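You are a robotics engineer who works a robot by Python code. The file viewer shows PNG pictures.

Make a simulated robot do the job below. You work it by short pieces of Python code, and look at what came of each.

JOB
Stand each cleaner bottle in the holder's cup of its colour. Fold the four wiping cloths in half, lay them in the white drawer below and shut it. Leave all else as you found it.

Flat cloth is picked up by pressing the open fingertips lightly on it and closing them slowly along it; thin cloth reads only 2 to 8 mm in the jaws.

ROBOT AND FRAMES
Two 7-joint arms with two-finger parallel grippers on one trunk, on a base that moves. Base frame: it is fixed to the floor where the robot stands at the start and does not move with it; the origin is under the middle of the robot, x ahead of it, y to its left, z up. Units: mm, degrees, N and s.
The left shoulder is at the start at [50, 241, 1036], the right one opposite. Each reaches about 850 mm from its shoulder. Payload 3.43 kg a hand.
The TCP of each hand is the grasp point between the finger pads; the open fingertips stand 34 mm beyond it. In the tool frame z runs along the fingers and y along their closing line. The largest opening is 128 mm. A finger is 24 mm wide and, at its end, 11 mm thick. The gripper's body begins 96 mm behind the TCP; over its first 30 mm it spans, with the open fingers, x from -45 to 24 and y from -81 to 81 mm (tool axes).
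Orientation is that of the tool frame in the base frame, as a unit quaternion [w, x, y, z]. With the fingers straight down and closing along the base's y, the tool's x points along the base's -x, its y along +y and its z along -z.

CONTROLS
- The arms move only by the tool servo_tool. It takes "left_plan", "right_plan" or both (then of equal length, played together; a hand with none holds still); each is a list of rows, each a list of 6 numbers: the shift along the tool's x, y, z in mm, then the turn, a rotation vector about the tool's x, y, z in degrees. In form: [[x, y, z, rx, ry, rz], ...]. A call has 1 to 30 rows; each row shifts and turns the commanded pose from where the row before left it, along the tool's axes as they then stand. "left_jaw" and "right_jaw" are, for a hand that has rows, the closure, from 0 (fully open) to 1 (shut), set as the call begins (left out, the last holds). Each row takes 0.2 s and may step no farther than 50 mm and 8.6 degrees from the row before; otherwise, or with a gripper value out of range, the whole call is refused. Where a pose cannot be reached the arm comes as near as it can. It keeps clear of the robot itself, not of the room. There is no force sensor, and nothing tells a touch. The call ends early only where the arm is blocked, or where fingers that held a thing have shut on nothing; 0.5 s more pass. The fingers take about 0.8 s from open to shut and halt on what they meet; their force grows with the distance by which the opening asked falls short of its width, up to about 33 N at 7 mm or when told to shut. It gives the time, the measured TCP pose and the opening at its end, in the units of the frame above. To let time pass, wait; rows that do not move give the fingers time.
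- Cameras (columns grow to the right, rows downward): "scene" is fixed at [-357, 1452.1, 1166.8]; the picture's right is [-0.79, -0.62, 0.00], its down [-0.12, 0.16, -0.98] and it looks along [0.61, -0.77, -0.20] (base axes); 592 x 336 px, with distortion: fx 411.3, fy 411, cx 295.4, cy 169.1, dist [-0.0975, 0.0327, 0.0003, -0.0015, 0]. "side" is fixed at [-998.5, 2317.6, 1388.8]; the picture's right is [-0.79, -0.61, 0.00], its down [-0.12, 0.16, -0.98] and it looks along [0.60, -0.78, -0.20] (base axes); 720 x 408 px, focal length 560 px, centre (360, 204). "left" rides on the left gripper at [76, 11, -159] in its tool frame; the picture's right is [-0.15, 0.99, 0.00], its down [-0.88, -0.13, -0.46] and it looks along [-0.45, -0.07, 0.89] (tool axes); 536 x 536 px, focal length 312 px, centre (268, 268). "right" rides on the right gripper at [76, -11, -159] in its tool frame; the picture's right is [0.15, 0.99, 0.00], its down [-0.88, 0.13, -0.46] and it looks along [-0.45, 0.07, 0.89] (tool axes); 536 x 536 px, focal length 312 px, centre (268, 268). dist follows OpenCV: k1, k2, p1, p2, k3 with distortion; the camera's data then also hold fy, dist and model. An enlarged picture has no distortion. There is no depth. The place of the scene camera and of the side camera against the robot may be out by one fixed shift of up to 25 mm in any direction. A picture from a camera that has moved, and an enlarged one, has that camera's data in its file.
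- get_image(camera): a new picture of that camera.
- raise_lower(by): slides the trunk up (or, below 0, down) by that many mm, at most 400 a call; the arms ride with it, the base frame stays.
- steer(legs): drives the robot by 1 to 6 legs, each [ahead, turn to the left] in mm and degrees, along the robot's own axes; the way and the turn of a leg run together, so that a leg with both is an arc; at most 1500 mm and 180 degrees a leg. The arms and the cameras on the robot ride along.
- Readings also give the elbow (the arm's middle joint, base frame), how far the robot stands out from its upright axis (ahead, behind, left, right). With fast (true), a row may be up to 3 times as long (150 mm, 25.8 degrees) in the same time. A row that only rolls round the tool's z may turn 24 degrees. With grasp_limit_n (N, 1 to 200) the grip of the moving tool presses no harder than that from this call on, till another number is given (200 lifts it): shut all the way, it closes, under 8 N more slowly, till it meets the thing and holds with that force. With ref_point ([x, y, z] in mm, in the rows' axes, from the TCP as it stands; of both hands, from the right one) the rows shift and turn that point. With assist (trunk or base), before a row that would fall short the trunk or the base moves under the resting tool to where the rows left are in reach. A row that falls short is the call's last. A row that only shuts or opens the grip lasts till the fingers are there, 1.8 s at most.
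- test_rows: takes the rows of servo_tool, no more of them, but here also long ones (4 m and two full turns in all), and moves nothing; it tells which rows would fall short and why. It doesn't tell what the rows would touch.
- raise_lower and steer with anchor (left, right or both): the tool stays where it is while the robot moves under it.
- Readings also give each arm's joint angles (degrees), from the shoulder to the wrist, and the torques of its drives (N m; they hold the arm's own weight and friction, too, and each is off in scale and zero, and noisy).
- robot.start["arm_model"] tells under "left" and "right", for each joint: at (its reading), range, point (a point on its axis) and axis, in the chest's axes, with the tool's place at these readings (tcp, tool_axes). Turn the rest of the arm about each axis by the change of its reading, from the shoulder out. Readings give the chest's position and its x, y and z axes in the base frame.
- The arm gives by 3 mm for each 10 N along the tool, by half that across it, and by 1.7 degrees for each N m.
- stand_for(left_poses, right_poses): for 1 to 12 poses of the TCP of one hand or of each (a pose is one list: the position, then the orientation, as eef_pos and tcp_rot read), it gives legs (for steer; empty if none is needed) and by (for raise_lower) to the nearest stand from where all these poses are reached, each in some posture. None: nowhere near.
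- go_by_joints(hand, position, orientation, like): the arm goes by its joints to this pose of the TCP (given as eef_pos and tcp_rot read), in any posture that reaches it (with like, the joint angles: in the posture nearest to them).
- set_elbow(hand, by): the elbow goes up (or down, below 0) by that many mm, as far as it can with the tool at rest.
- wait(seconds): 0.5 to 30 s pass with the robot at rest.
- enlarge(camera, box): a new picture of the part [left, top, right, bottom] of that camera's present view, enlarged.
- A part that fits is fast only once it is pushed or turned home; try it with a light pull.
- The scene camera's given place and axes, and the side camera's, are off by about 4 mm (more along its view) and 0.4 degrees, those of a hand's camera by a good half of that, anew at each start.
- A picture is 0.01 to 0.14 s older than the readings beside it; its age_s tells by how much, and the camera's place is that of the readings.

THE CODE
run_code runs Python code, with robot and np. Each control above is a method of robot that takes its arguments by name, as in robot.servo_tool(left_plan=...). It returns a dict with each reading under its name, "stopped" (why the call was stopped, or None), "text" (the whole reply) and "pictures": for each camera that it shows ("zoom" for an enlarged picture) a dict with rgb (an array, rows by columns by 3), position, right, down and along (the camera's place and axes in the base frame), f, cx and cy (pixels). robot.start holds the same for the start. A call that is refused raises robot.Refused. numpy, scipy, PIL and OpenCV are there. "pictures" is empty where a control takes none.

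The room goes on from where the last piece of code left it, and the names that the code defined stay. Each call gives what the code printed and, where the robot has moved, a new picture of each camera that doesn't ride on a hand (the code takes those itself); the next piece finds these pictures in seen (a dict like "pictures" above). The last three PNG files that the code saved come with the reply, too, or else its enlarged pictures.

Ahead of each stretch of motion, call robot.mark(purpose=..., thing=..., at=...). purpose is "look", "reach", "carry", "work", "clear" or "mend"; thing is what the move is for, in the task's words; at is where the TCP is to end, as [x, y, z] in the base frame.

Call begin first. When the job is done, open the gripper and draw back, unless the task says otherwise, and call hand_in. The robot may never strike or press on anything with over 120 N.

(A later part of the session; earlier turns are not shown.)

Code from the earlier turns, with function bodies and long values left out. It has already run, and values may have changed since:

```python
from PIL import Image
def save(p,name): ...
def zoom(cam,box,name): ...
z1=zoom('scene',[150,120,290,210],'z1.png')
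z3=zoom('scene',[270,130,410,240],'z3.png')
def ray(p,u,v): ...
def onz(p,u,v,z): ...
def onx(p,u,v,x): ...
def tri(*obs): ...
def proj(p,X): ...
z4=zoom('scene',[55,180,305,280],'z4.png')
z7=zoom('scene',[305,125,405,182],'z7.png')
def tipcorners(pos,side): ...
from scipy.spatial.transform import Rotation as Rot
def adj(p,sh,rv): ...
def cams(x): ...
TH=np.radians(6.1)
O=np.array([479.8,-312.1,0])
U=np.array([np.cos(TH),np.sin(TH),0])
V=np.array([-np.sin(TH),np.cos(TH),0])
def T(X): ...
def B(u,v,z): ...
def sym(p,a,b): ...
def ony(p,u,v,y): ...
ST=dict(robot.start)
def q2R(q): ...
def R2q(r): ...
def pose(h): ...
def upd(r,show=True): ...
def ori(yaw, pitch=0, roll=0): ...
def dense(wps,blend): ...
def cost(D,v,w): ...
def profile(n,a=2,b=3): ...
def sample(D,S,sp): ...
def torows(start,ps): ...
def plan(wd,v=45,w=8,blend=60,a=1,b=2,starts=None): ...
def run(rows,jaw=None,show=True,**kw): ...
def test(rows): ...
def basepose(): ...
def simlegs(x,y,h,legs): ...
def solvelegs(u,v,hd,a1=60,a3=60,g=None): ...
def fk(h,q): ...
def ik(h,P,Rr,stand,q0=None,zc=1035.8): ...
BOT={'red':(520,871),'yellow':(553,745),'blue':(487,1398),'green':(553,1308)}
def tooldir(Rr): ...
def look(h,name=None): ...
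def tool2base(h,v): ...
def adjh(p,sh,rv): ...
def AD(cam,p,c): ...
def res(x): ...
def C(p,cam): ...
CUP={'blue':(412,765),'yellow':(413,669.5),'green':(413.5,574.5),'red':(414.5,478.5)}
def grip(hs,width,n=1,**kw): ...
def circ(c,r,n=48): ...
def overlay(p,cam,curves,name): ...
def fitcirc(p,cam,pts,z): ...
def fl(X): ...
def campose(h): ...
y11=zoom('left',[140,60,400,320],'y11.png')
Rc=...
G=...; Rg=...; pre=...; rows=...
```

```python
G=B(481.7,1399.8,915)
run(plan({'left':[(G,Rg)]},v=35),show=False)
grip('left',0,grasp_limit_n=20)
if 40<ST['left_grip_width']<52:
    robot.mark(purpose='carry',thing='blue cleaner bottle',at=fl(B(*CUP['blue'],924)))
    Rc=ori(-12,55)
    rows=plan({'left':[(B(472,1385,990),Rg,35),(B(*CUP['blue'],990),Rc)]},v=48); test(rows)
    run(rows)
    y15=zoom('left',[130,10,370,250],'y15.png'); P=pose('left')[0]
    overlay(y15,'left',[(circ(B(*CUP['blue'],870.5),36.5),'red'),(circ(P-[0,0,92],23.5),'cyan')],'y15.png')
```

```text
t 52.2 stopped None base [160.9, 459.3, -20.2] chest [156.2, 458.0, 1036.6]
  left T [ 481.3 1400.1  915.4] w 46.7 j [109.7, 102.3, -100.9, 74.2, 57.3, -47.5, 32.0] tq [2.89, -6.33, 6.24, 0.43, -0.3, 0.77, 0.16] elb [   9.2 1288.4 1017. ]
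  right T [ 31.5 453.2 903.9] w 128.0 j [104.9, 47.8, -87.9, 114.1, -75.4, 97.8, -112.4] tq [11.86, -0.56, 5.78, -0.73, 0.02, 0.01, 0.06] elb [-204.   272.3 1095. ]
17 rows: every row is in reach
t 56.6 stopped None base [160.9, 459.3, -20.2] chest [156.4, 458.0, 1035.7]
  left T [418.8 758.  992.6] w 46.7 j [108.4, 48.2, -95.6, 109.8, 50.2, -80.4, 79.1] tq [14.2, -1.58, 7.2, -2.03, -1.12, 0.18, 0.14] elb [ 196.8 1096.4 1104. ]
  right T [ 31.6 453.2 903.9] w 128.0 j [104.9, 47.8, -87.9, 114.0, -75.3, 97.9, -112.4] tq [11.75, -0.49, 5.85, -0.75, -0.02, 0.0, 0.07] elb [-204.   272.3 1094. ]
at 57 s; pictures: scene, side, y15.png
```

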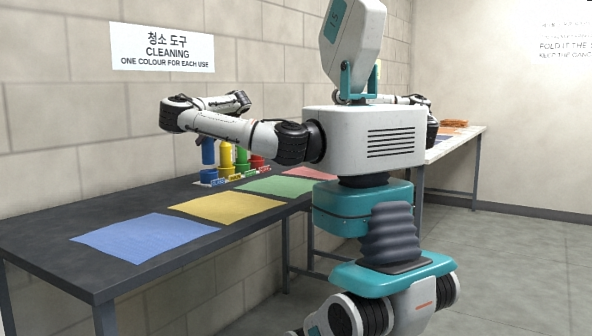

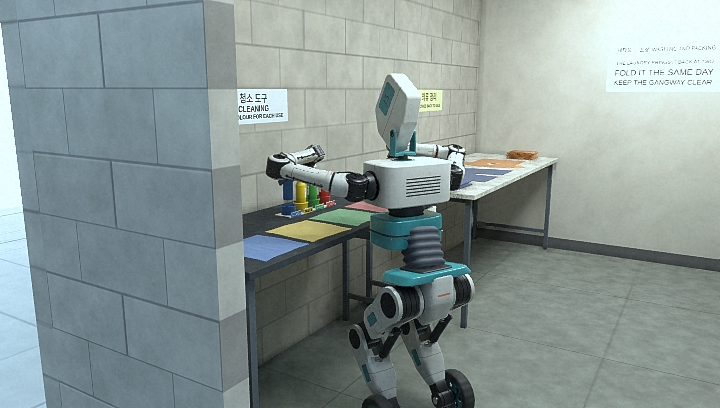

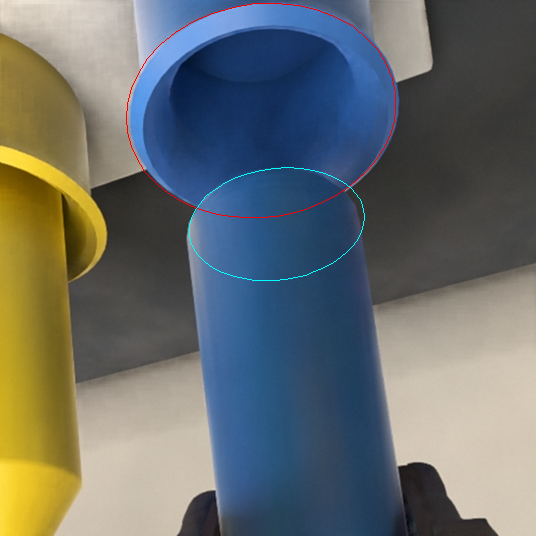

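```python
run(plan({'left':[(B(418.3,757.7,968),Rc,10),(B(418.3,757.7,923.5),Rc)]},v=16,a=0,b=1))
if np.linalg.norm(T(pose('left')[0])-[*CUP['blue'],923.5])<2.5:
    robot.mark(purpose='clear',thing='blue cleaner bottle',at=fl(pose('left')[0]-100*tooldir(Rc)))
    grip('left',72,show=False)
pl16=look('left','l16.png')
CL={'blue':[(631.2,1078.1),(371.3,1047.9),(403.1,791.4),(660.6,821.4)],'yellow':[(676.9,768.7),(415.1,762.8),(422.3,504.8),(684.9,509.4)],'green':[(696.7,479.2),(436,453.9),(463.9,199.2),(723.3,222.5)]}
z4c=C(z4,'scene'); z1c=C(z1,'scene'); z3c=C(z3,'scene'); z7c=C(z7,'scene')
CL={'blue':[T(onz(z4c,*uv,821)) for uv in[(35,189.5),(202,247.5),(401,161),(243,124)]],
'yellow':[T(onz(z4c,*uv,821)) for uv in[(272,112),(413,152),(553,101),(417,72)]],
'green':[T(onz(z1c,346,253,821)),T(onz(z1c,574,292,821)),T(onz(z3c,269,161,821)),T(onz(z1c,501,205,821))],
'red':[T(onz(z3c,115,129,821)),T(onz(z7c,174,328,821)),T(onz(z7c,350,263,821)),T(onz(z3c,217,101.5,821))]}
for c in CL:
    a=np.array(CL[c])[:,:2]; print(c,a.round(0).tolist(),'centre',a.mean(0),'sides',[round(float(np.linalg.norm(a[i]-a[(i+1)%4]))) for i in range(4)])
```

```text
t 58.4 stopped None base [160.9, 459.3, -20.2] chest [156.3, 458.0, 1035.5]
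  left T [418.3 757.5 923.6] w 46.4 j [101.6, 49.0, -99.8, 112.2, 41.7, -76.7, 85.1] tq [12.71, -1.56, 6.52, -1.05, -0.86, -0.01, 0.16] elb [ 201.9 1096.9 1076. ]
  right T [ 31.5 453.1 903.9] w 128.0 j [105.0, 47.7, -87.9, 114.0, -75.3, 97.9, -112.4] tq [11.79, -1.13, 5.85, -0.89, -0.02, 0.01, 0.07] elb [-204.   272.3 1094. ]
blue [[300.0, 1365.0], [36.0, 1364.0], [40.0, 1106.0], [301.0, 1107.0]] centre [ 169.4 1235.4] sides [263, 258, 261, 258]
yellow [[312.0, 1053.0], [49.0, 1076.0], [29.0, 819.0], [292.0, 794.0]] centre [170.4 935.6] sides [264, 257, 264, 259]
green [[300.0, 763.0], [37.0, 767.0], [37.0, 512.0], [299.0, 505.0]] centre [168.4 636.9] sides [263, 255, 262, 258]
red [[310.0, 450.0], [45.0, 475.0], [31.0, 216.0], [292.0, 196.0]] centre [169.4 334.1] sides [266, 259, 262, 255]
at 59 s; pictures: scene, side, l16.png
```

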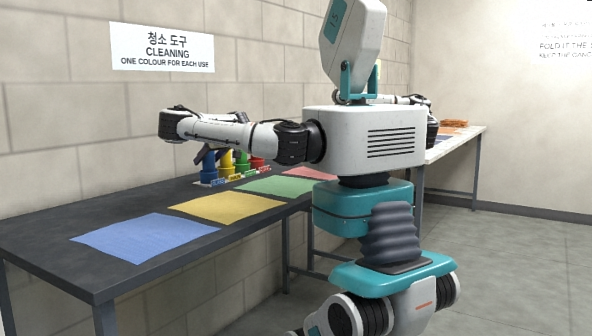

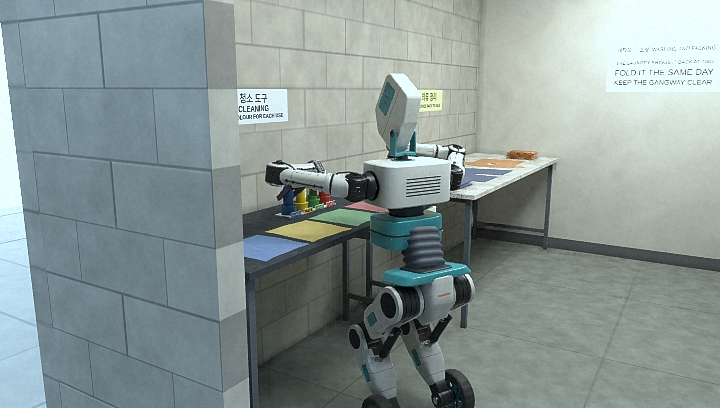

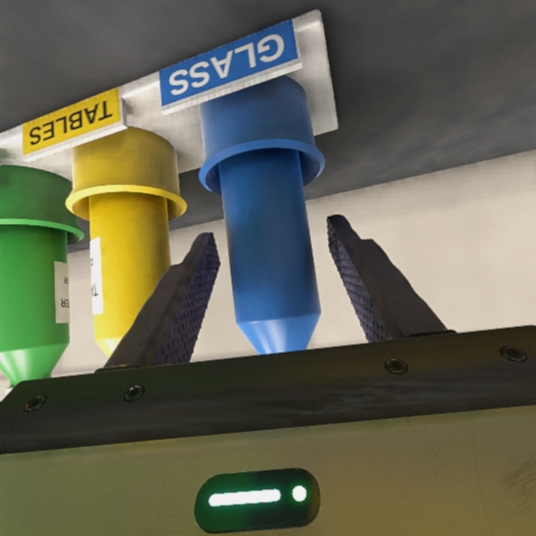

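```python
def stand():
    x,y,h=basepose(); t=T([x,y,0]); return (t[0],t[1],h-np.degrees(TH))
def tiltv(a): return Rot.from_rotvec(-np.radians(a)*V)
Rh=tiltv(15)*ori(-90); dh=tooldir(Rh); BAR=np.array([-51.5,256,726.])
Gh=B(*BAR)-19*dh; print(T(Gh),T(O+dh),stand())
q=None
for du in (0,100,200,300,360):
    q,e,el=ik('right',Gh-du*U,Rh,stand(),q); print(du,q,e,el)
print(ik('left',B(169,737,950),ori(-90),stand()))
rows=plan({'left':[(pose('left')[0]-110*tooldir(Rc),Rc,40),(B(169,740,960),ori(-90))],'right':[(B(-75,290,895),Rh,50),(Gh-75*dh,Rh)]}); test(rows)
```

```text
[-56.4 256.  744.4] [ 0.3  0.  -1. ] (np.float64(-239.93379738547188), np.float64(800.126704261386), np.float64(-26.294581487098725))
0 [  89.9   88.  -102.1  114.7  -95.4   64.   -89. ] 0.0 [-411.8  271.2 1031.6]
100 [  88.6  107.8 -102.   123.6  -94.3   63.9 -100.7] 0.0 [-503.5  325.4 1033.6]
200 [  87.3  126.9 -102.1  126.   -89.8   64.2 -119.1] 0.0 [-569.9  404.7 1039.8]
300 [  87.3  142.5 -102.5  121.5  -83.8   66.9 -140.6] 0.0 [-602.2  482.5 1042.7]
360 [  61.1  144.  -102.8  115.8  -61.6   47.5 -162.1] 0.0 [-579.4  478.  1147.5]
(array([ 102.6,   34.2,  -76.8,  107.4,  106.6, -105.8,   13. ]), 0.0, array([ 214.8, 1021.1, 1098.7]))
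15 rows: every row is in reach
at 59 s; pictures: scene, side
```

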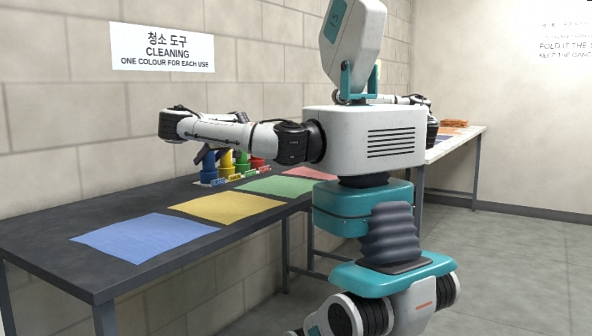

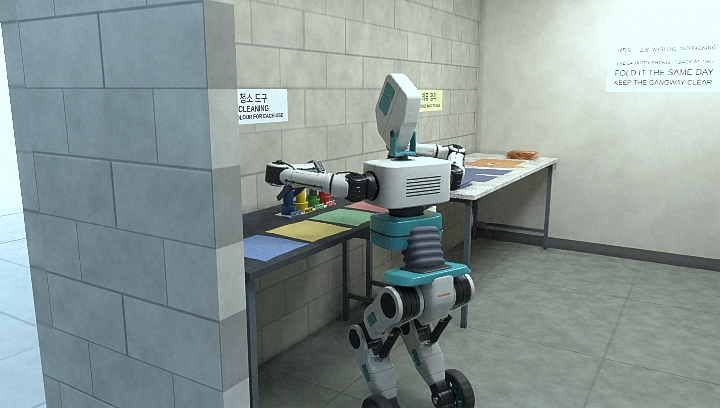

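```python
robot.mark(purpose='reach',thing='white drawer handle',at=fl(Gh))
run(rows,jaw={'right':24})
pr2=look('right'); pl17=look('left','l17.png')
overlay(pr2,'right',[([B(-51.5,200,726),B(-51.5,312,726)],'red'),([B(-17.5,48,789),B(-17.5,470,789)],'red'),([B(0,0,820),B(0,500,820)],'yellow')],'r2.png')
```

```text
t 62.7 stopped None base [160.9, 459.3, -20.2] chest [156.2, 458.1, 1035.0]
  left T [169.  740.3 960.6] w 71.6 j [111.7, 35.8, -85.7, 107.0, 112.2, -100.2, 10.2] tq [11.5, -0.64, 5.54, -2.25, 0.07, 0.07, 0.23] elb [ 203.3 1034.4 1134. ]
  right T [-76.2 256.4 816.7] w 23.8 j [93.5, 93.2, -91.5, 118.4, -88.9, 76.8, -91.0] tq [5.9, -0.35, 6.12, 0.29, -0.11, -0.34, 0.08] elb [-437.3  282.2 1035. ]
at 63 s; pictures: scene, side, l17.png, r2.png
```

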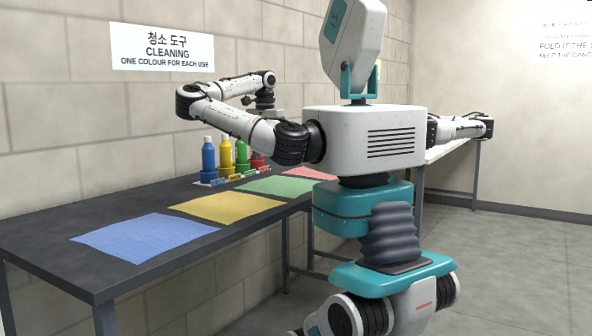

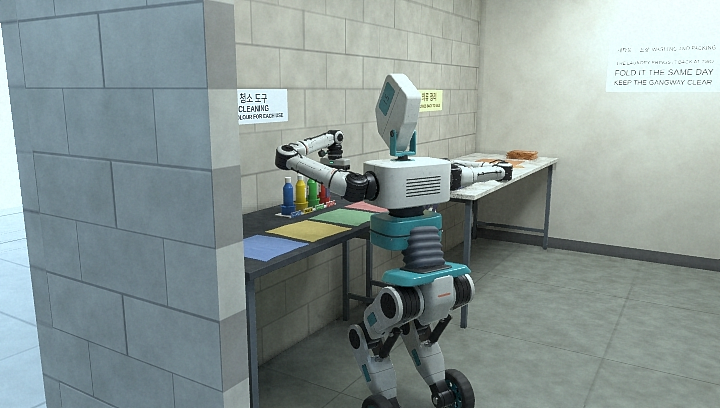

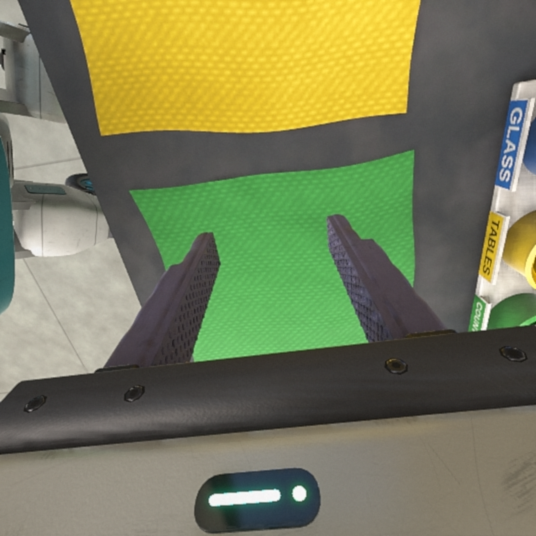

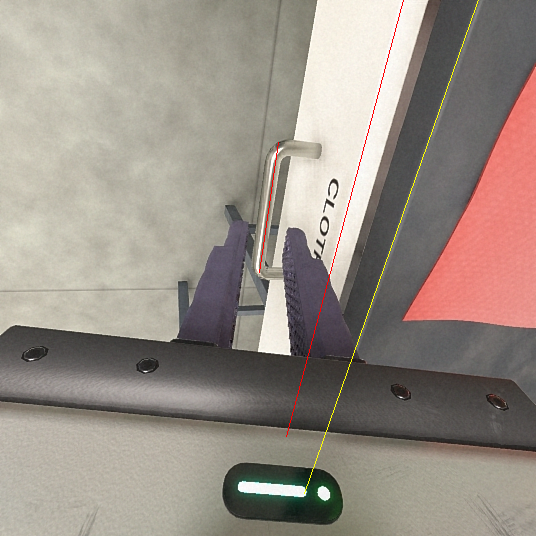

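```python
Gh=B(-52.5,256,726)-19*dh
run(plan({'right':[(Gh,Rh)]},v=25,a=0))
grip('right',0,grasp_limit_n=200)
pr3=look('right','r3.png')
if 7<ST['right_grip_width']<16:
    robot.mark(purpose='work',thing='white drawer',at=fl(Gh-280*U))
    run(plan({'right':[(Gh-180*U,Rh)]},v=25,a=2,b=2))
    pr4=look('right','r4.png')
```

```text
t 63.9 stopped None base [160.9, 459.3, -20.2] chest [156.2, 458.0, 1035.0]
  left T [169.3 740.3 960.6] w 71.6 j [111.7, 35.8, -85.7, 107.0, 112.1, -100.1, 10.3] tq [11.46, -1.0, 5.15, -2.61, 0.15, -0.06, 0.18] elb [ 203.3 1034.4 1134. ]
  right T [-57.9 255.4 744. ] w 23.8 j [85.1, 88.4, -97.1, 114.9, -95.5, 64.1, -89.1] tq [6.19, 0.97, 5.96, 0.8, -0.03, -0.34, 0.05] elb [-414.3  271.7 1030. ]
t 64.6 stopped None base [160.9, 459.3, -20.2] chest [156.4, 458.0, 1035.0]
  left T [169.4 740.4 960.5] w 71.6 j [111.7, 35.8, -85.7, 107.0, 112.1, -100.2, 10.3] tq [11.68, -1.43, 5.36, -2.16, 0.19, -0.03, 0.2] elb [ 203.3 1034.4 1134. ]
  right T [-56.8 255.4 744.3] w 11.6 j [85.1, 88.4, -97.1, 114.9, -95.6, 64.0, -89.3] tq [6.4, 2.25, 5.54, 1.28, 0.27, 0.44, 0.22] elb [-413.3  271.6 1030. ]
t 67.0 stopped None base [160.9, 459.3, -20.2] chest [157.0, 457.4, 1035.9]
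  left T [170.  739.8 960.1] w 71.6 j [111.7, 35.9, -85.9, 107.1, 112.1, -100.0, 10.3] tq [11.89, -1.65, 5.32, -2.43, 0.18, -0.05, 0.19] elb [ 203.3 1034.4 1135. ]
  right T [-231.9  256.   744.3] w 11.6 j [89.3, 123.3, -103.1, 126.2, -91.3, 64.3, -115.3] tq [-3.73, 4.52, 5.34, -0.43, -0.62, 2.6, 0.31] elb [-559.8  387.8 1033. ]
at 67 s; pictures: scene, side, r3.png, r4.png
```

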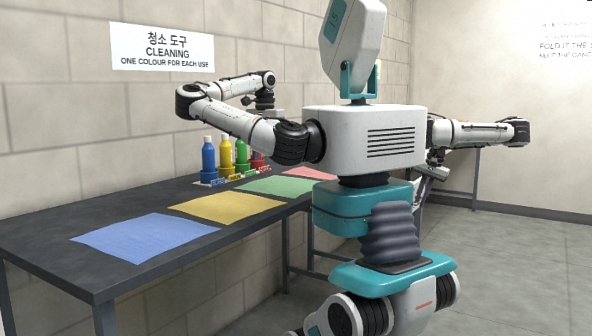

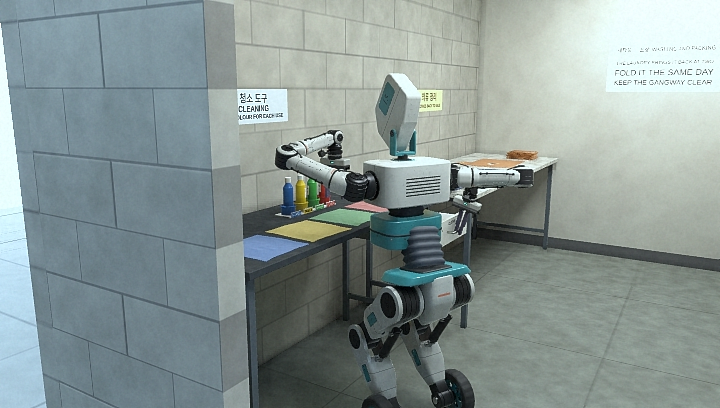

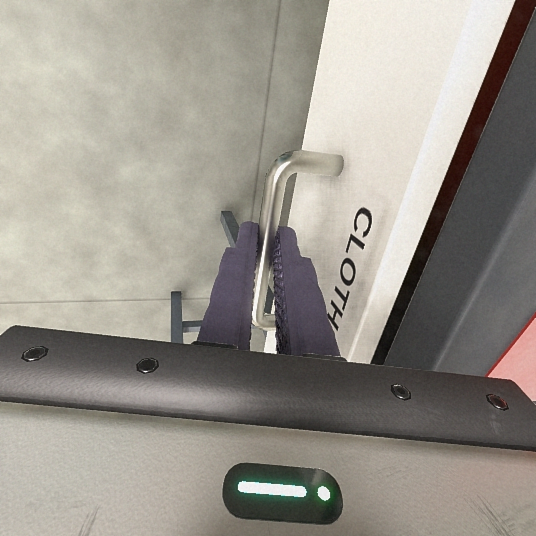

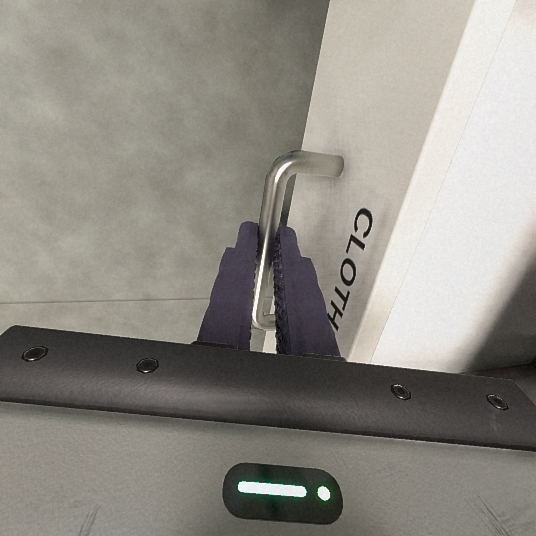

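```python
y20=zoom('right',[336,180,536,400],'y20.png')
y21=zoom('side',[410,170,510,260],'y21.png')
y22=zoom('scene',[380,130,470,230],'y22.png')
```

```text
at 67 s; pictures: y20.png, y21.png, y22.png
```

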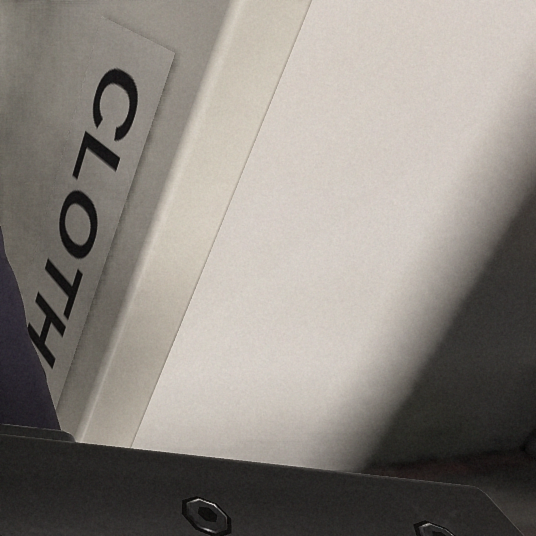

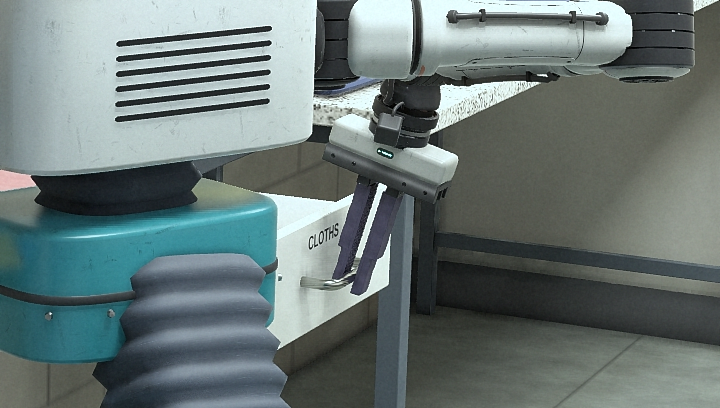

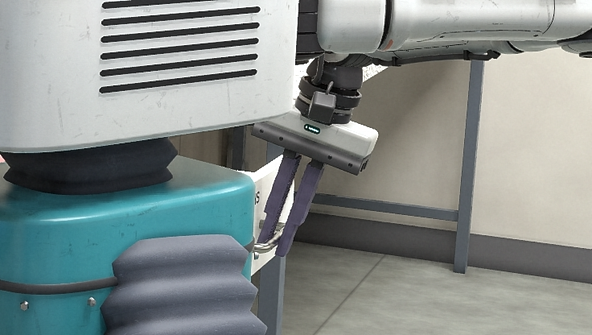

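```python
def step(h,d,n=3,**kw):
    p,r=pose(h); rows={h:[[*map(float,r.inv().apply(np.array(d)/n)),0.,0.,0.] for _ in range(n)]}
    r_=run(rows,show=False,**kw); return pose(h)[0]-p,r_
for k in range(4):
    mv,r=step('right',-32*U,3)
    print(k,'moved',round(-mv@U,1),T(pose('right')[0]),ST['right_joint torques'],ST['right_joint angles'],r['stopped'])
    if -mv@U<27 or r['stopped'] or abs(ST['right_joint torques'][5])>5: break
pr5=look('right','r5.png')
```

```text
0 moved 32.1 [-264.   256.1  744.3] [-5.49, 5.39, 5.43, -0.54, -0.64, 2.58, 0.21] [88.2, 129.0, -102.7, 125.9, -89.2, 64.3, -121.9] None
1 moved 31.9 [-295.9  256.2  744.3] [-6.58, 5.08, 5.59, -0.12, -0.51, 2.57, 0.26] [88.8, 134.5, -103.0, 125.1, -87.6, 65.7, -128.6] None
2 moved 32.0 [-327.8  256.3  744.2] [-7.93, 5.62, 5.73, -0.59, -0.81, 2.54, 0.25] [88.0, 139.3, -102.8, 123.4, -85.3, 66.0, -135.6] None
3 moved 32.0 [-359.8  256.4  744.4] [-9.0, 5.44, 6.76, -1.14, -0.96, 2.38, 0.32] [89.2, 143.6, -103.5, 121.1, -84.3, 67.8, -142.4] None
at 71 s; pictures: scene, side, r5.png
```

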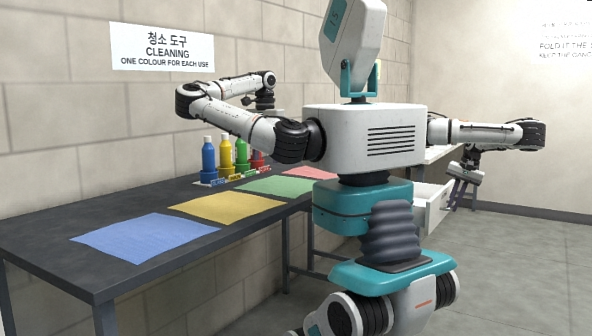

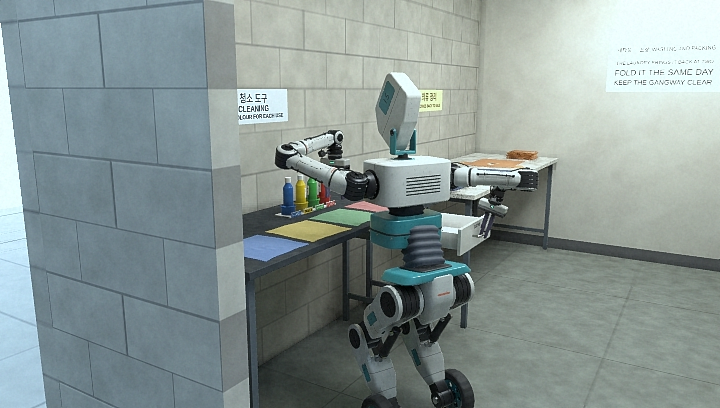

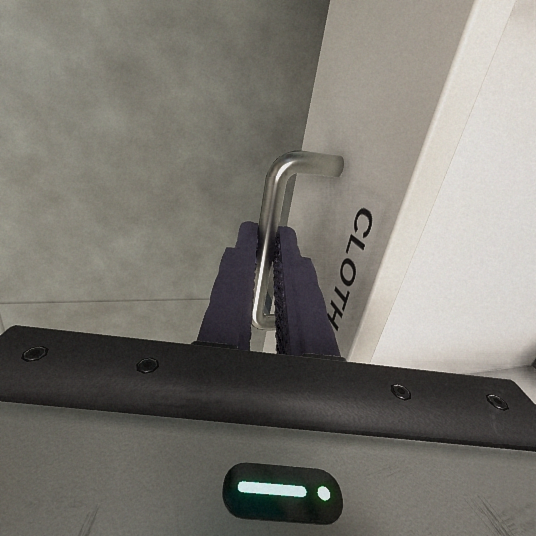

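```python
P=pose('right')[0]
robot.mark(purpose='clear',thing='white drawer',at=fl(P-85*dh))
step('right',4*U,2,jaw={'right':26})
P=pose('right')[0]; DRW=T(P); print(DRW)
robot.mark(purpose='reach',thing='green wiping cloth',at=fl(B(169,537,855)))
rows=plan({'right':[(P-130*dh,Rh,45),(B(-150,345,950),ori(-90))]},b=1); test(rows)
run(rows,jaw={'right':28})
pr6=look('right','r6.png')
```

```text
[-362.8  257.9  748.3]
10 rows: every row is in reach
t 75.7 stopped None base [160.9, 459.3, -20.2] chest [156.2, 458.0, 1037.0]
  left T [169.3 740.3 960.5] w 71.6 j [112.3, 36.0, -86.8, 107.2, 112.4, -99.3, 10.1] tq [11.89, -1.45, 5.62, -2.46, 0.17, -0.09, 0.15] elb [ 202.4 1035.5 1138. ]
  right T [-148.7  344.7  950.2] w 28.6 j [104.3, 86.5, -71.1, 127.8, -67.7, 115.1, -69.5] tq [4.78, -1.63, 4.86, -1.3, 0.01, -0.06, 0.02] elb [-407.4  269.9 1053. ]
at 76 s; pictures: scene, side, r6.png
```

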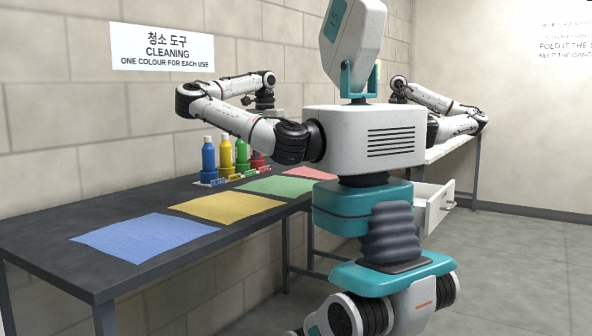

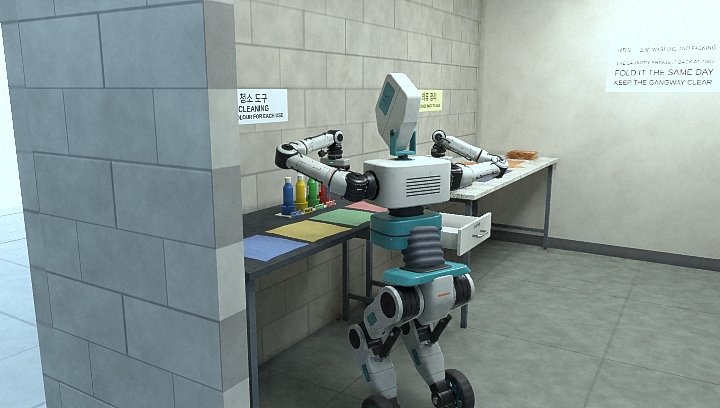

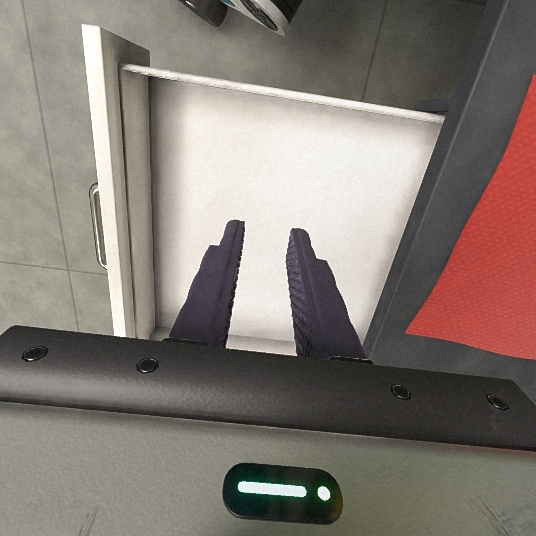

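```python
y23=zoom('right',[70,10,250,190],'y23.png')
y24=zoom('right',[90,240,230,380],'y24.png')
y25=zoom('side',[425,200,505,265],'y25.png')
y26=zoom('scene',[400,170,470,245],'y26.png')
im=np.vstack([np.pad(y25['rgb'],((0,0),(0,0),(0,0))),np.pad(y26['rgb'],((0,0),(0,128),(0,0)))]); Image.fromarray(im).save('y25.png')
save(y23,'y23.png');save(y24,'y24.png');Image.fromarray(im).save('y256.png')
```

```text
at 76 s; pictures: y23.png, y24.png, y256.png
```

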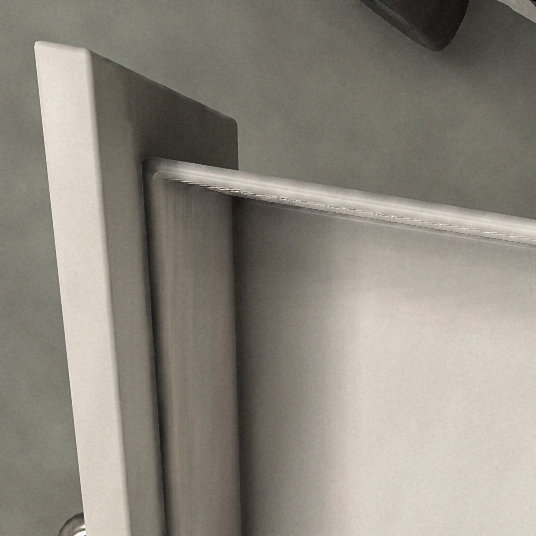

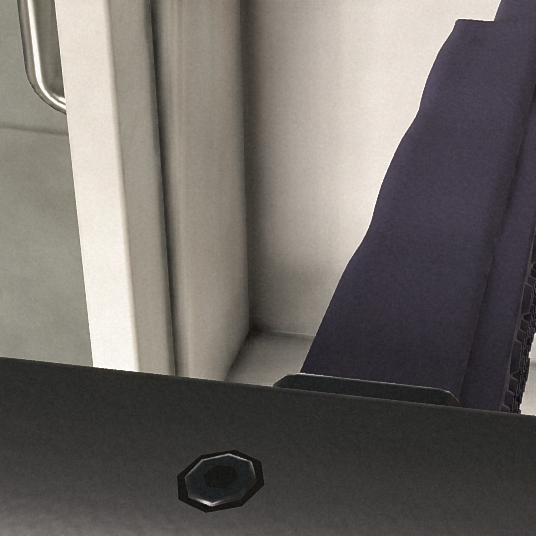

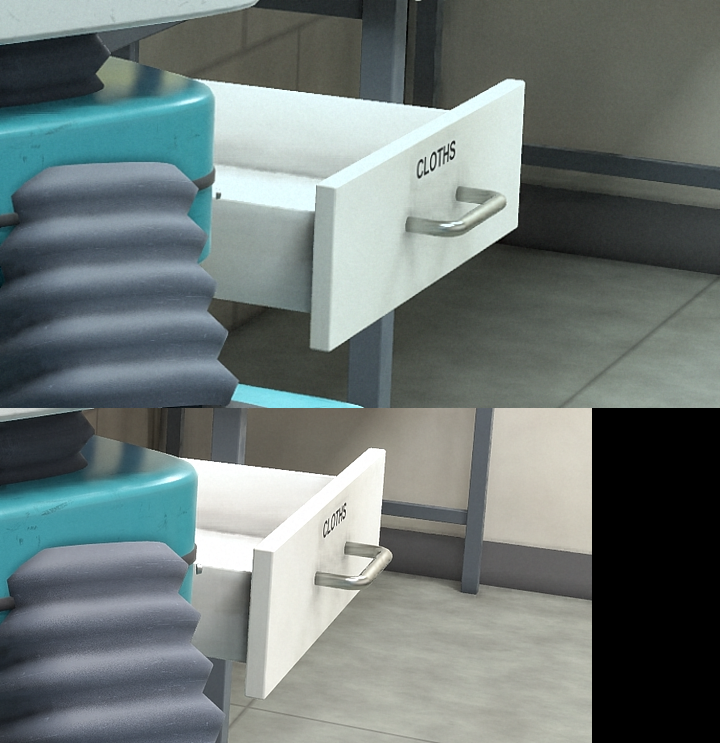

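```python
def onv(p,u,v,vv):
    o,d=ray(p,u,v); return o+d*(vv-T(o)[1])/(d@V)
def onu(p,u,v,uu):
    o,d=ray(p,u,v); return o+d*(uu-T(o)[0])/(d@U)
a=C(y23,'right'); b=C(y24,'right'); c5=C(y25,'side'); c6=C(y26,'scene')
print('front top outer',T(onz(a,35,42,789)),'inner',T(onz(a,90,50,789)),'bottom inner',T(onz(a,238,122,666)))
print('box top corner',T(onu(a,146,160,-303)))
print('side view: box top',T(onv(c5,312,212,450)),'bottom',T(onv(c5,310,312,450)),'scene',T(onv(c6,251,572-408,450)),T(onv(c6,247,660-408,450)))
for z in (680,685,690): print(z,'floor corners',T(onz(a,233,199,z)),T(onz(b,251,329,z)),T(onz(b,310,336,z)))
for vv in (65,70,75): print(vv,'far wall floor line',T(onv(c5,260,171,vv)),'top',T(onv(c5,300,92,vv)),T(onv(c6,230,535-408,vv)))
print('table edge',T(onz(C(pr6,'right'),440,130,800)))
```

```text
front top outer [-320.   461.6  789. ] inner [-305.1  462.   789. ] bottom inner [-305.5  462.2  666. ]
box top corner [-303.   439.4  761.6]
side view: box top [-296.3  450.   762.5] bottom [-297.6  450.   688.3] scene [-298.7  450.   763.5] [-299.7  450.   691. ]
680 floor corners [-303.6  435.1  680. ] [-303.1   67.9  680. ] [-277.1   67.6  680. ]
685 floor corners [-302.   434.9  685. ] [-301.5   72.   685. ] [-275.7   71.8  685. ]
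690 floor corners [-300.3  434.8  690. ] [-299.8   76.1  690. ] [-274.4   75.9  690. ]
65 far wall floor line [-100.2   65.   687. ] top [-133.2   65.   758.9] [-179.6   65.   685.5]
70 far wall floor line [-102.2   70.   688.3] top [-135.2   70.   760. ] [-180.9   70.   686.9]
75 far wall floor line [-104.2   75.   689.6] top [-137.1   75.   761.2] [-182.2   75.   688.3]
table edge [ -2.7 426.8 800. ]
at 76 s; pictures: none, as the robot has not moved
```

```python
a=C(pl17,'left'); print('green FL',T(onz(a,414,150,821)),'NL',T(onz(a,130,190,821)),'yellow NR',T(onz(a,100,135,821)),'FR',T(onz(a,407,112,821)))
def pair(u,v,z,psi,tau=0,d=98):
    Rz=Rot.from_euler('z',psi,degrees=True); c=B(u,v,z); l=Rz.apply(V); Rr=Rz*tiltv(tau)*ori(-90)
    return {'left':(c+d*l,Rr),'right':(c-d*l,Rr)}
def ikpair(pp,st,zc=1035.8):
    for h in pp: print('  ',h,*ik(h,*pp[h],st,zc=zc))
print('pick');ikpair(pair(169,637,853,0),stand())
print('lift');ikpair(pair(140,620,975,-15,25),stand())
for st in[(-235,700,-60),(-235,690,-75)]:
    print(st)
    for pp in [pair(-160,100,830,-90,25),pair(-160,235,722,-90,30),pair(-160,380,722,-90,30),pair(169,334,853,-95)]: ikpair(pp,st)
pp=pair(169,637,900,0)
rows=plan({'left':[pp['left']],'right':[(B(60,480,935),ori(-90),80),pp['right']]}); test(rows)
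```

```text
green FL [300.5 765.5 821. ] NL [ 37.1 768.7 821. ] yellow NR [ 27.9 818.7 821. ] FR [292.7 797.3 821. ]
pick
   left [102.3  36.5 -94.1 113.3 100.3 -89.1  12.6] 0.0 [ 215.3 1032.1 1090. ]
   right [ 93.4  18.5 -85.   85.7 -87.2  96.3 -48.8] 0.0 [ -68.5  357.8 1055.2]
lift
   left [118.3  30.9 -87.1 121.   95.3 -97.2  10.5] 0.0 [ 192.3 1013.9 1167.8]
   right [104.9  33.7 -75.8 116.5 -92.7  96.7 -18.7] 0.0 [-139.2  307.7 1109.7]
(-235, 700, -60)
   left [  95.6  -14.8 -100.1   44.    89.4  -64.1  -58.8] 0.0 [  60.7  473.8 1061. ]
   right [  84.3   59.1  -81.6  112.3 -116.1   91.    -8.2] 0.0 [-552.4  256.  1021.3]
   left [  89.8    6.6 -109.7   94.8   57.7  -57.6  -17.7] 0.0 [ 168.6  517.2 1027.8]
   right [  62.1   55.5  -86.5  135.7 -143.2   97.9   18.8] 0.0 [-545.1  266.5  947.1]
   left [  87.6   18.5 -111.8  127.4   42.6  -71.8    1.2] 0.0 [ 218.6  558.5 1015.9]
   right [  77.2   22.2 -113.9  141.  -128.8  112.    63.8] 32.3 [-363.2  239.3  963. ]
   left [ 98.8  34.  -95.5  68.1  97.  -92.2 -91.1] 0.0 [ 267.3  625.9 1075. ]
   right [ 95.8  -5.2 -87.8  67.3 -85.3  93.8  17.8] 0.0 [-224.8  295.7 1067.6]
(-235, 690, -75)
   left [  98.4   12.7 -101.5   74.6   81.3  -66.2  -39.4] 0.0 [ 136.8  423.  1076.7]
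   right [  86.1   35.7  -83.4   98.7 -116.9   89.2  -13.1] 0.0 [-545.9  282.7 1020. ]
   left [  89.3   26.3 -110.2  111.9   49.8  -64.9   -5.8] 0.0 [ 201.4  458.9 1025.5]
   right [  65.    36.2  -87.   124.5 -142.8   97.5   10.1] 0.0 [-554.9  306.3  926.3]
   left [  86.    32.5 -115.2  140.4   36.   -80.9   13. ] 0.0 [ 226.8  482.4 1008.5]
   right [  71.4   20.3 -106.2  141.  -139.3  112.    44.2] 1.4 [-469.1  285.6  935.7]
   left [101.8  62.9 -96.4  89.9  95.3 -94.  -83.1] 0.0 [ 309.1  622.3 1066. ]
   right [ 98.3 -20.  -90.   59.1 -82.1  87.5   9.3] 22.8 [-261.6  339.7 1076.9]
10 rows: every row is in reach
at 76 s; pictures: scene, side
```

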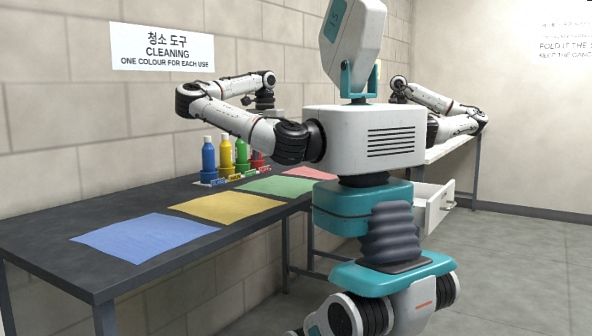

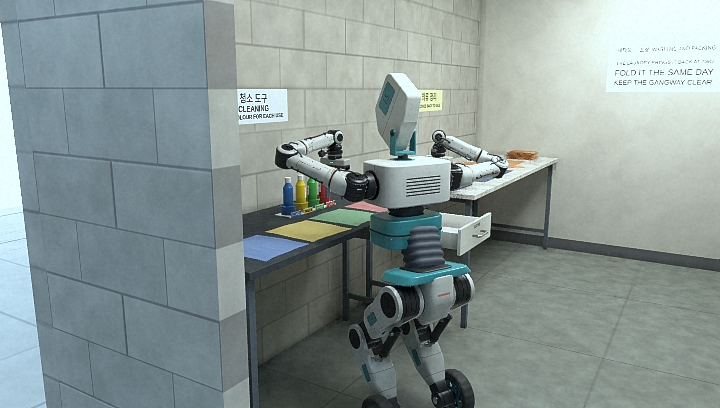

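```python
print(T(pose('left')[0]),T(pose('right')[0]))
pp=pair(169,637,900,0)
rows=plan({'left':[pp['left']],'right':[(B(60,480,935),ori(-90),80),pp['right']]})
run(rows,jaw={'left':50,'right':50})
pl18=look('left','l18.png'); pr7=look('right','r7.png')
```

```text
[169.3 740.3 960.5] [-148.7  344.7  950.2]
t 78.1 stopped None base [160.9, 459.3, -20.2] chest [156.2, 458.0, 1035.3]
  left T [169.  735.  899.7] w 50.2 j [106.6, 35.7, -90.4, 110.7, 105.9, -94.3, 11.9] tq [11.42, -0.37, 5.54, -1.99, 0.13, -0.01, 0.16] elb [ 210.8 1029.5 1110. ]
  right T [168.7 540.1 898.7] w 49.7 j [100.6, 17.6, -86.7, 83.2, -80.4, 97.8, -49.9] tq [15.18, 1.07, 6.29, -0.28, -0.11, -0.09, 0.14] elb [ -69.6  363.6 1092. ]
at 78 s; pictures: scene, side, l18.png, r7.png
```

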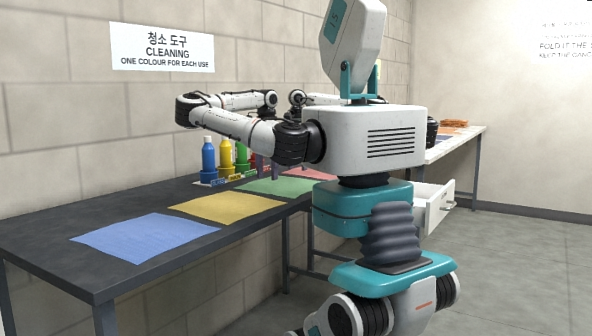

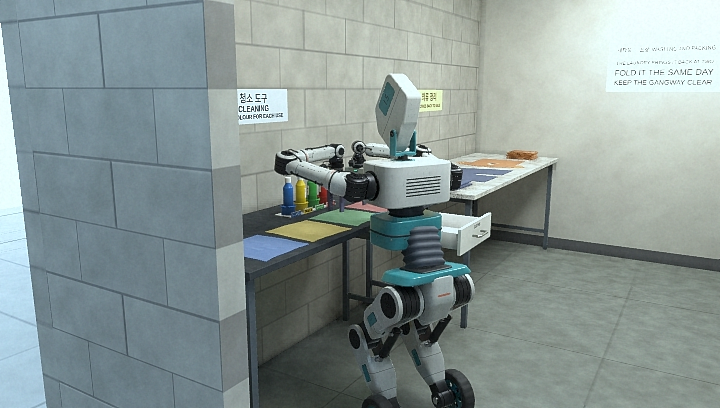

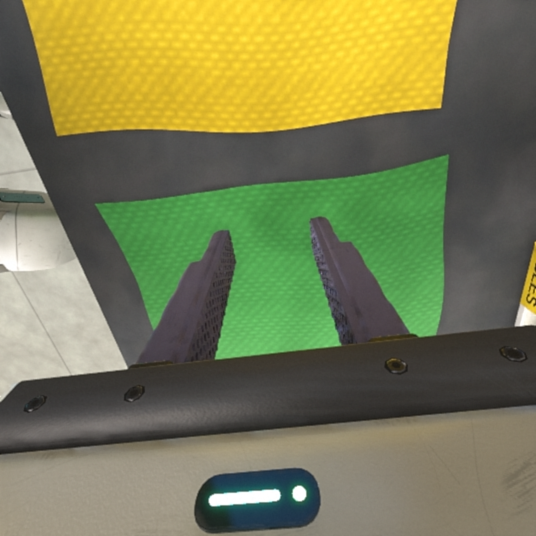

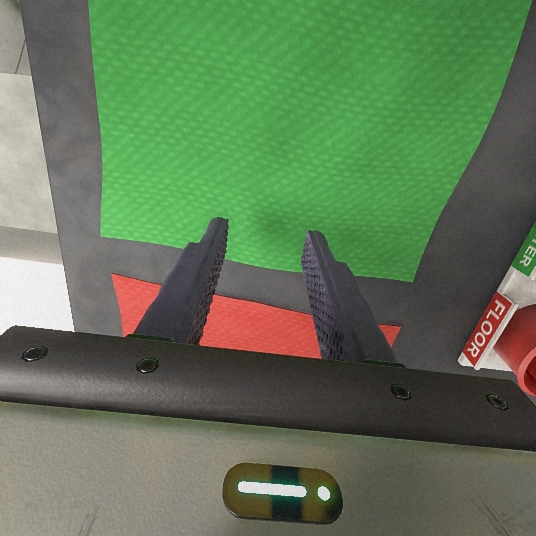

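```python
a=C(pl18,'left'); b=C(pr7,'right')
FLc,NLc,NRc,FRc=T(onz(a,449,155,821)),T(onz(a,95,204,821)),T(onz(b,100,237,821)),T(onz(b,415,282,821))
print(FLc,NLc,NRc,FRc,'red NL',T(onz(b,111,273,821)),'FL',T(onz(b,402,326,821)))
mL=(FLc+NLc)/2; mR=(FRc+NRc)/2; cen=(mL+mR)/2; psi=np.degrees(np.arctan2(-(mL-mR)[0],(mL-mR)[1])); print(cen,psi,np.linalg.norm(mL-mR))
CMD={}
def go(wd,jaw=None,show=True,v=45,w=8,blend=60,a=1,b=2,fresh=False,**kw):
    if fresh: CMD.clear()
    rows=plan(wd,v=v,w=w,blend=blend,a=a,b=b,starts=CMD)
    r=run(rows,jaw=jaw,show=show,**kw)
    for h in wd: CMD[h]=(np.array(wd[h][-1][0]),wd[h][-1][1])
    if r['stopped']: CMD.clear()
    return r
def W(*pps,bl=None):
    return {h:[(pp[h] if bl is None else (*pp[h],bl)) for pp in pps] for h in('left','right')}
tq0={h:np.array(ST[h+'_joint torques']) for h in('left','right')}
go(W(pair(cen[0],cen[1],852,psi)),v=16,a=0,b=2,fresh=True)
for h in tq0: print(h,np.array(ST[h+'_joint torques'])-tq0[h])
ya=zoom('left',[170,150,370,350],'ya.png'); yb=zoom('right',[170,150,370,350],'yb.png')
```

```text
[300.8 765.3 821. ] [ 35.9 768.3 821. ] [ 35.7 505.5 821. ] [303.  503.8 821. ] red NL [ 41.9 473.  821. ] FL [307.9 456.7 821. ]
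[168.8 635.7 821. ] 0.2092897262663312 262.1683962465289
t 79.4 stopped None base [160.9, 459.4, -20.2] chest [155.5, 458.3, 1034.8]
  left T [168.5 734.5 855.4] w 50.2 j [101.9, 36.5, -93.1, 113.1, 100.4, -89.8, 12.7] tq [9.93, -1.69, 3.67, -1.12, 0.25, 0.22, 0.18] elb [ 215.1 1032.1 1088. ]
  right T [168.7 537.8 855.5] w 49.7 j [97.6, 19.0, -90.3, 85.7, -82.9, 92.4, -49.6] tq [12.93, 0.28, 4.15, -0.51, -0.36, 0.0, -0.01] elb [ -72.3  356.8 1074. ]
left [-1.5 -1.3 -1.9  0.9  0.1  0.2  0. ]
right [-2.2 -0.8 -2.1 -0.2 -0.2  0.1 -0.2]
at 79 s; pictures: scene, side, ya.png, yb.png
```

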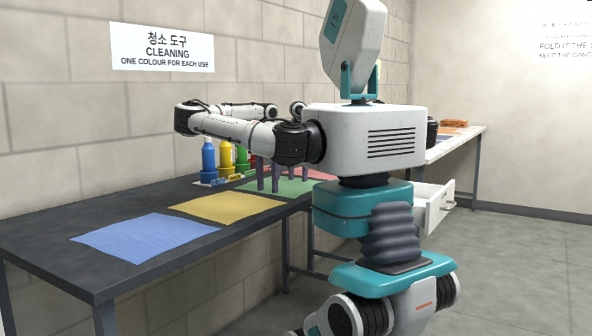

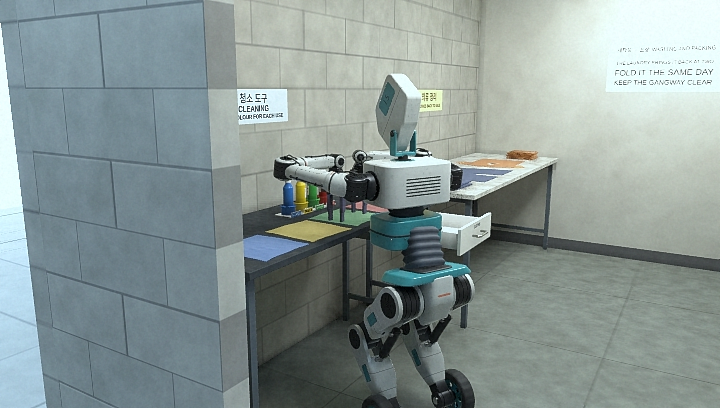

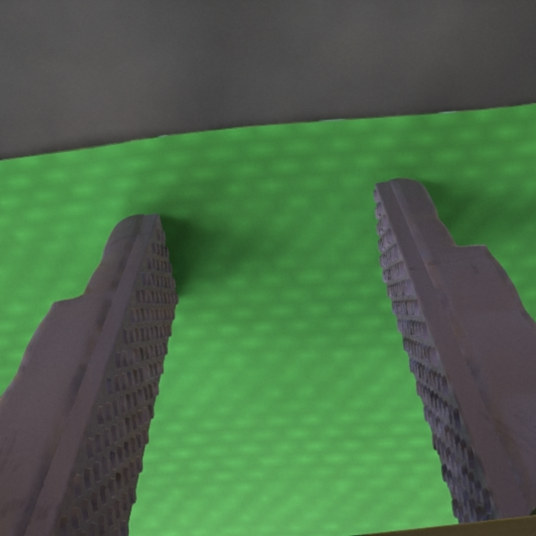

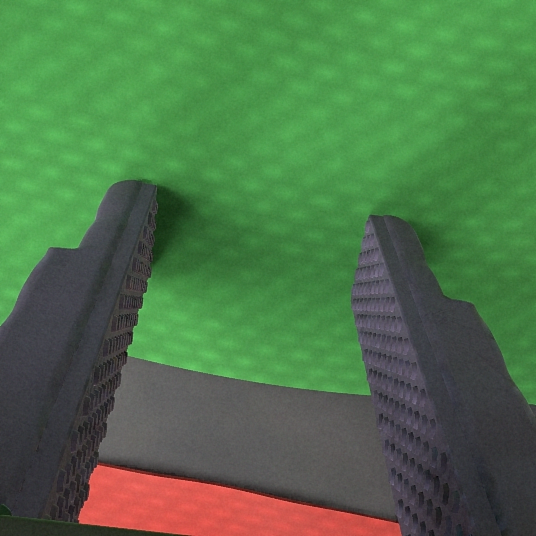

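```python
robot.mark(purpose='work',thing='green wiping cloth',at=fl(B(cen[0],cen[1],985)))
grip(['left','right'],0,grasp_limit_n=7)
pl19=look('left','l19.png'); pr8=look('right','r8.png'); yc=zoom('scene',[225,160,345,215],'yc.png')
```

```text
t 83.7 stopped None base [160.9, 459.3, -20.2] chest [155.2, 458.1, 1034.5]
  left T [166.6 733.6 855.4] w 2.4 j [101.8, 36.3, -92.9, 113.1, 100.6, -89.8, 12.9] tq [9.76, -0.68, 3.93, -2.48, -0.89, -0.1, 0.11] elb [ 216. 1031. 1087.]
  right T [168.2 537.6 855.5] w 2.4 j [97.7, 18.9, -90.4, 85.9, -83.1, 92.5, -49.8] tq [12.75, 1.04, 4.66, -0.01, -0.3, 0.0, 0.1] elb [ -72.3  356.8 1075. ]
at 84 s; pictures: scene, side, l19.png, r8.png, yc.png
```

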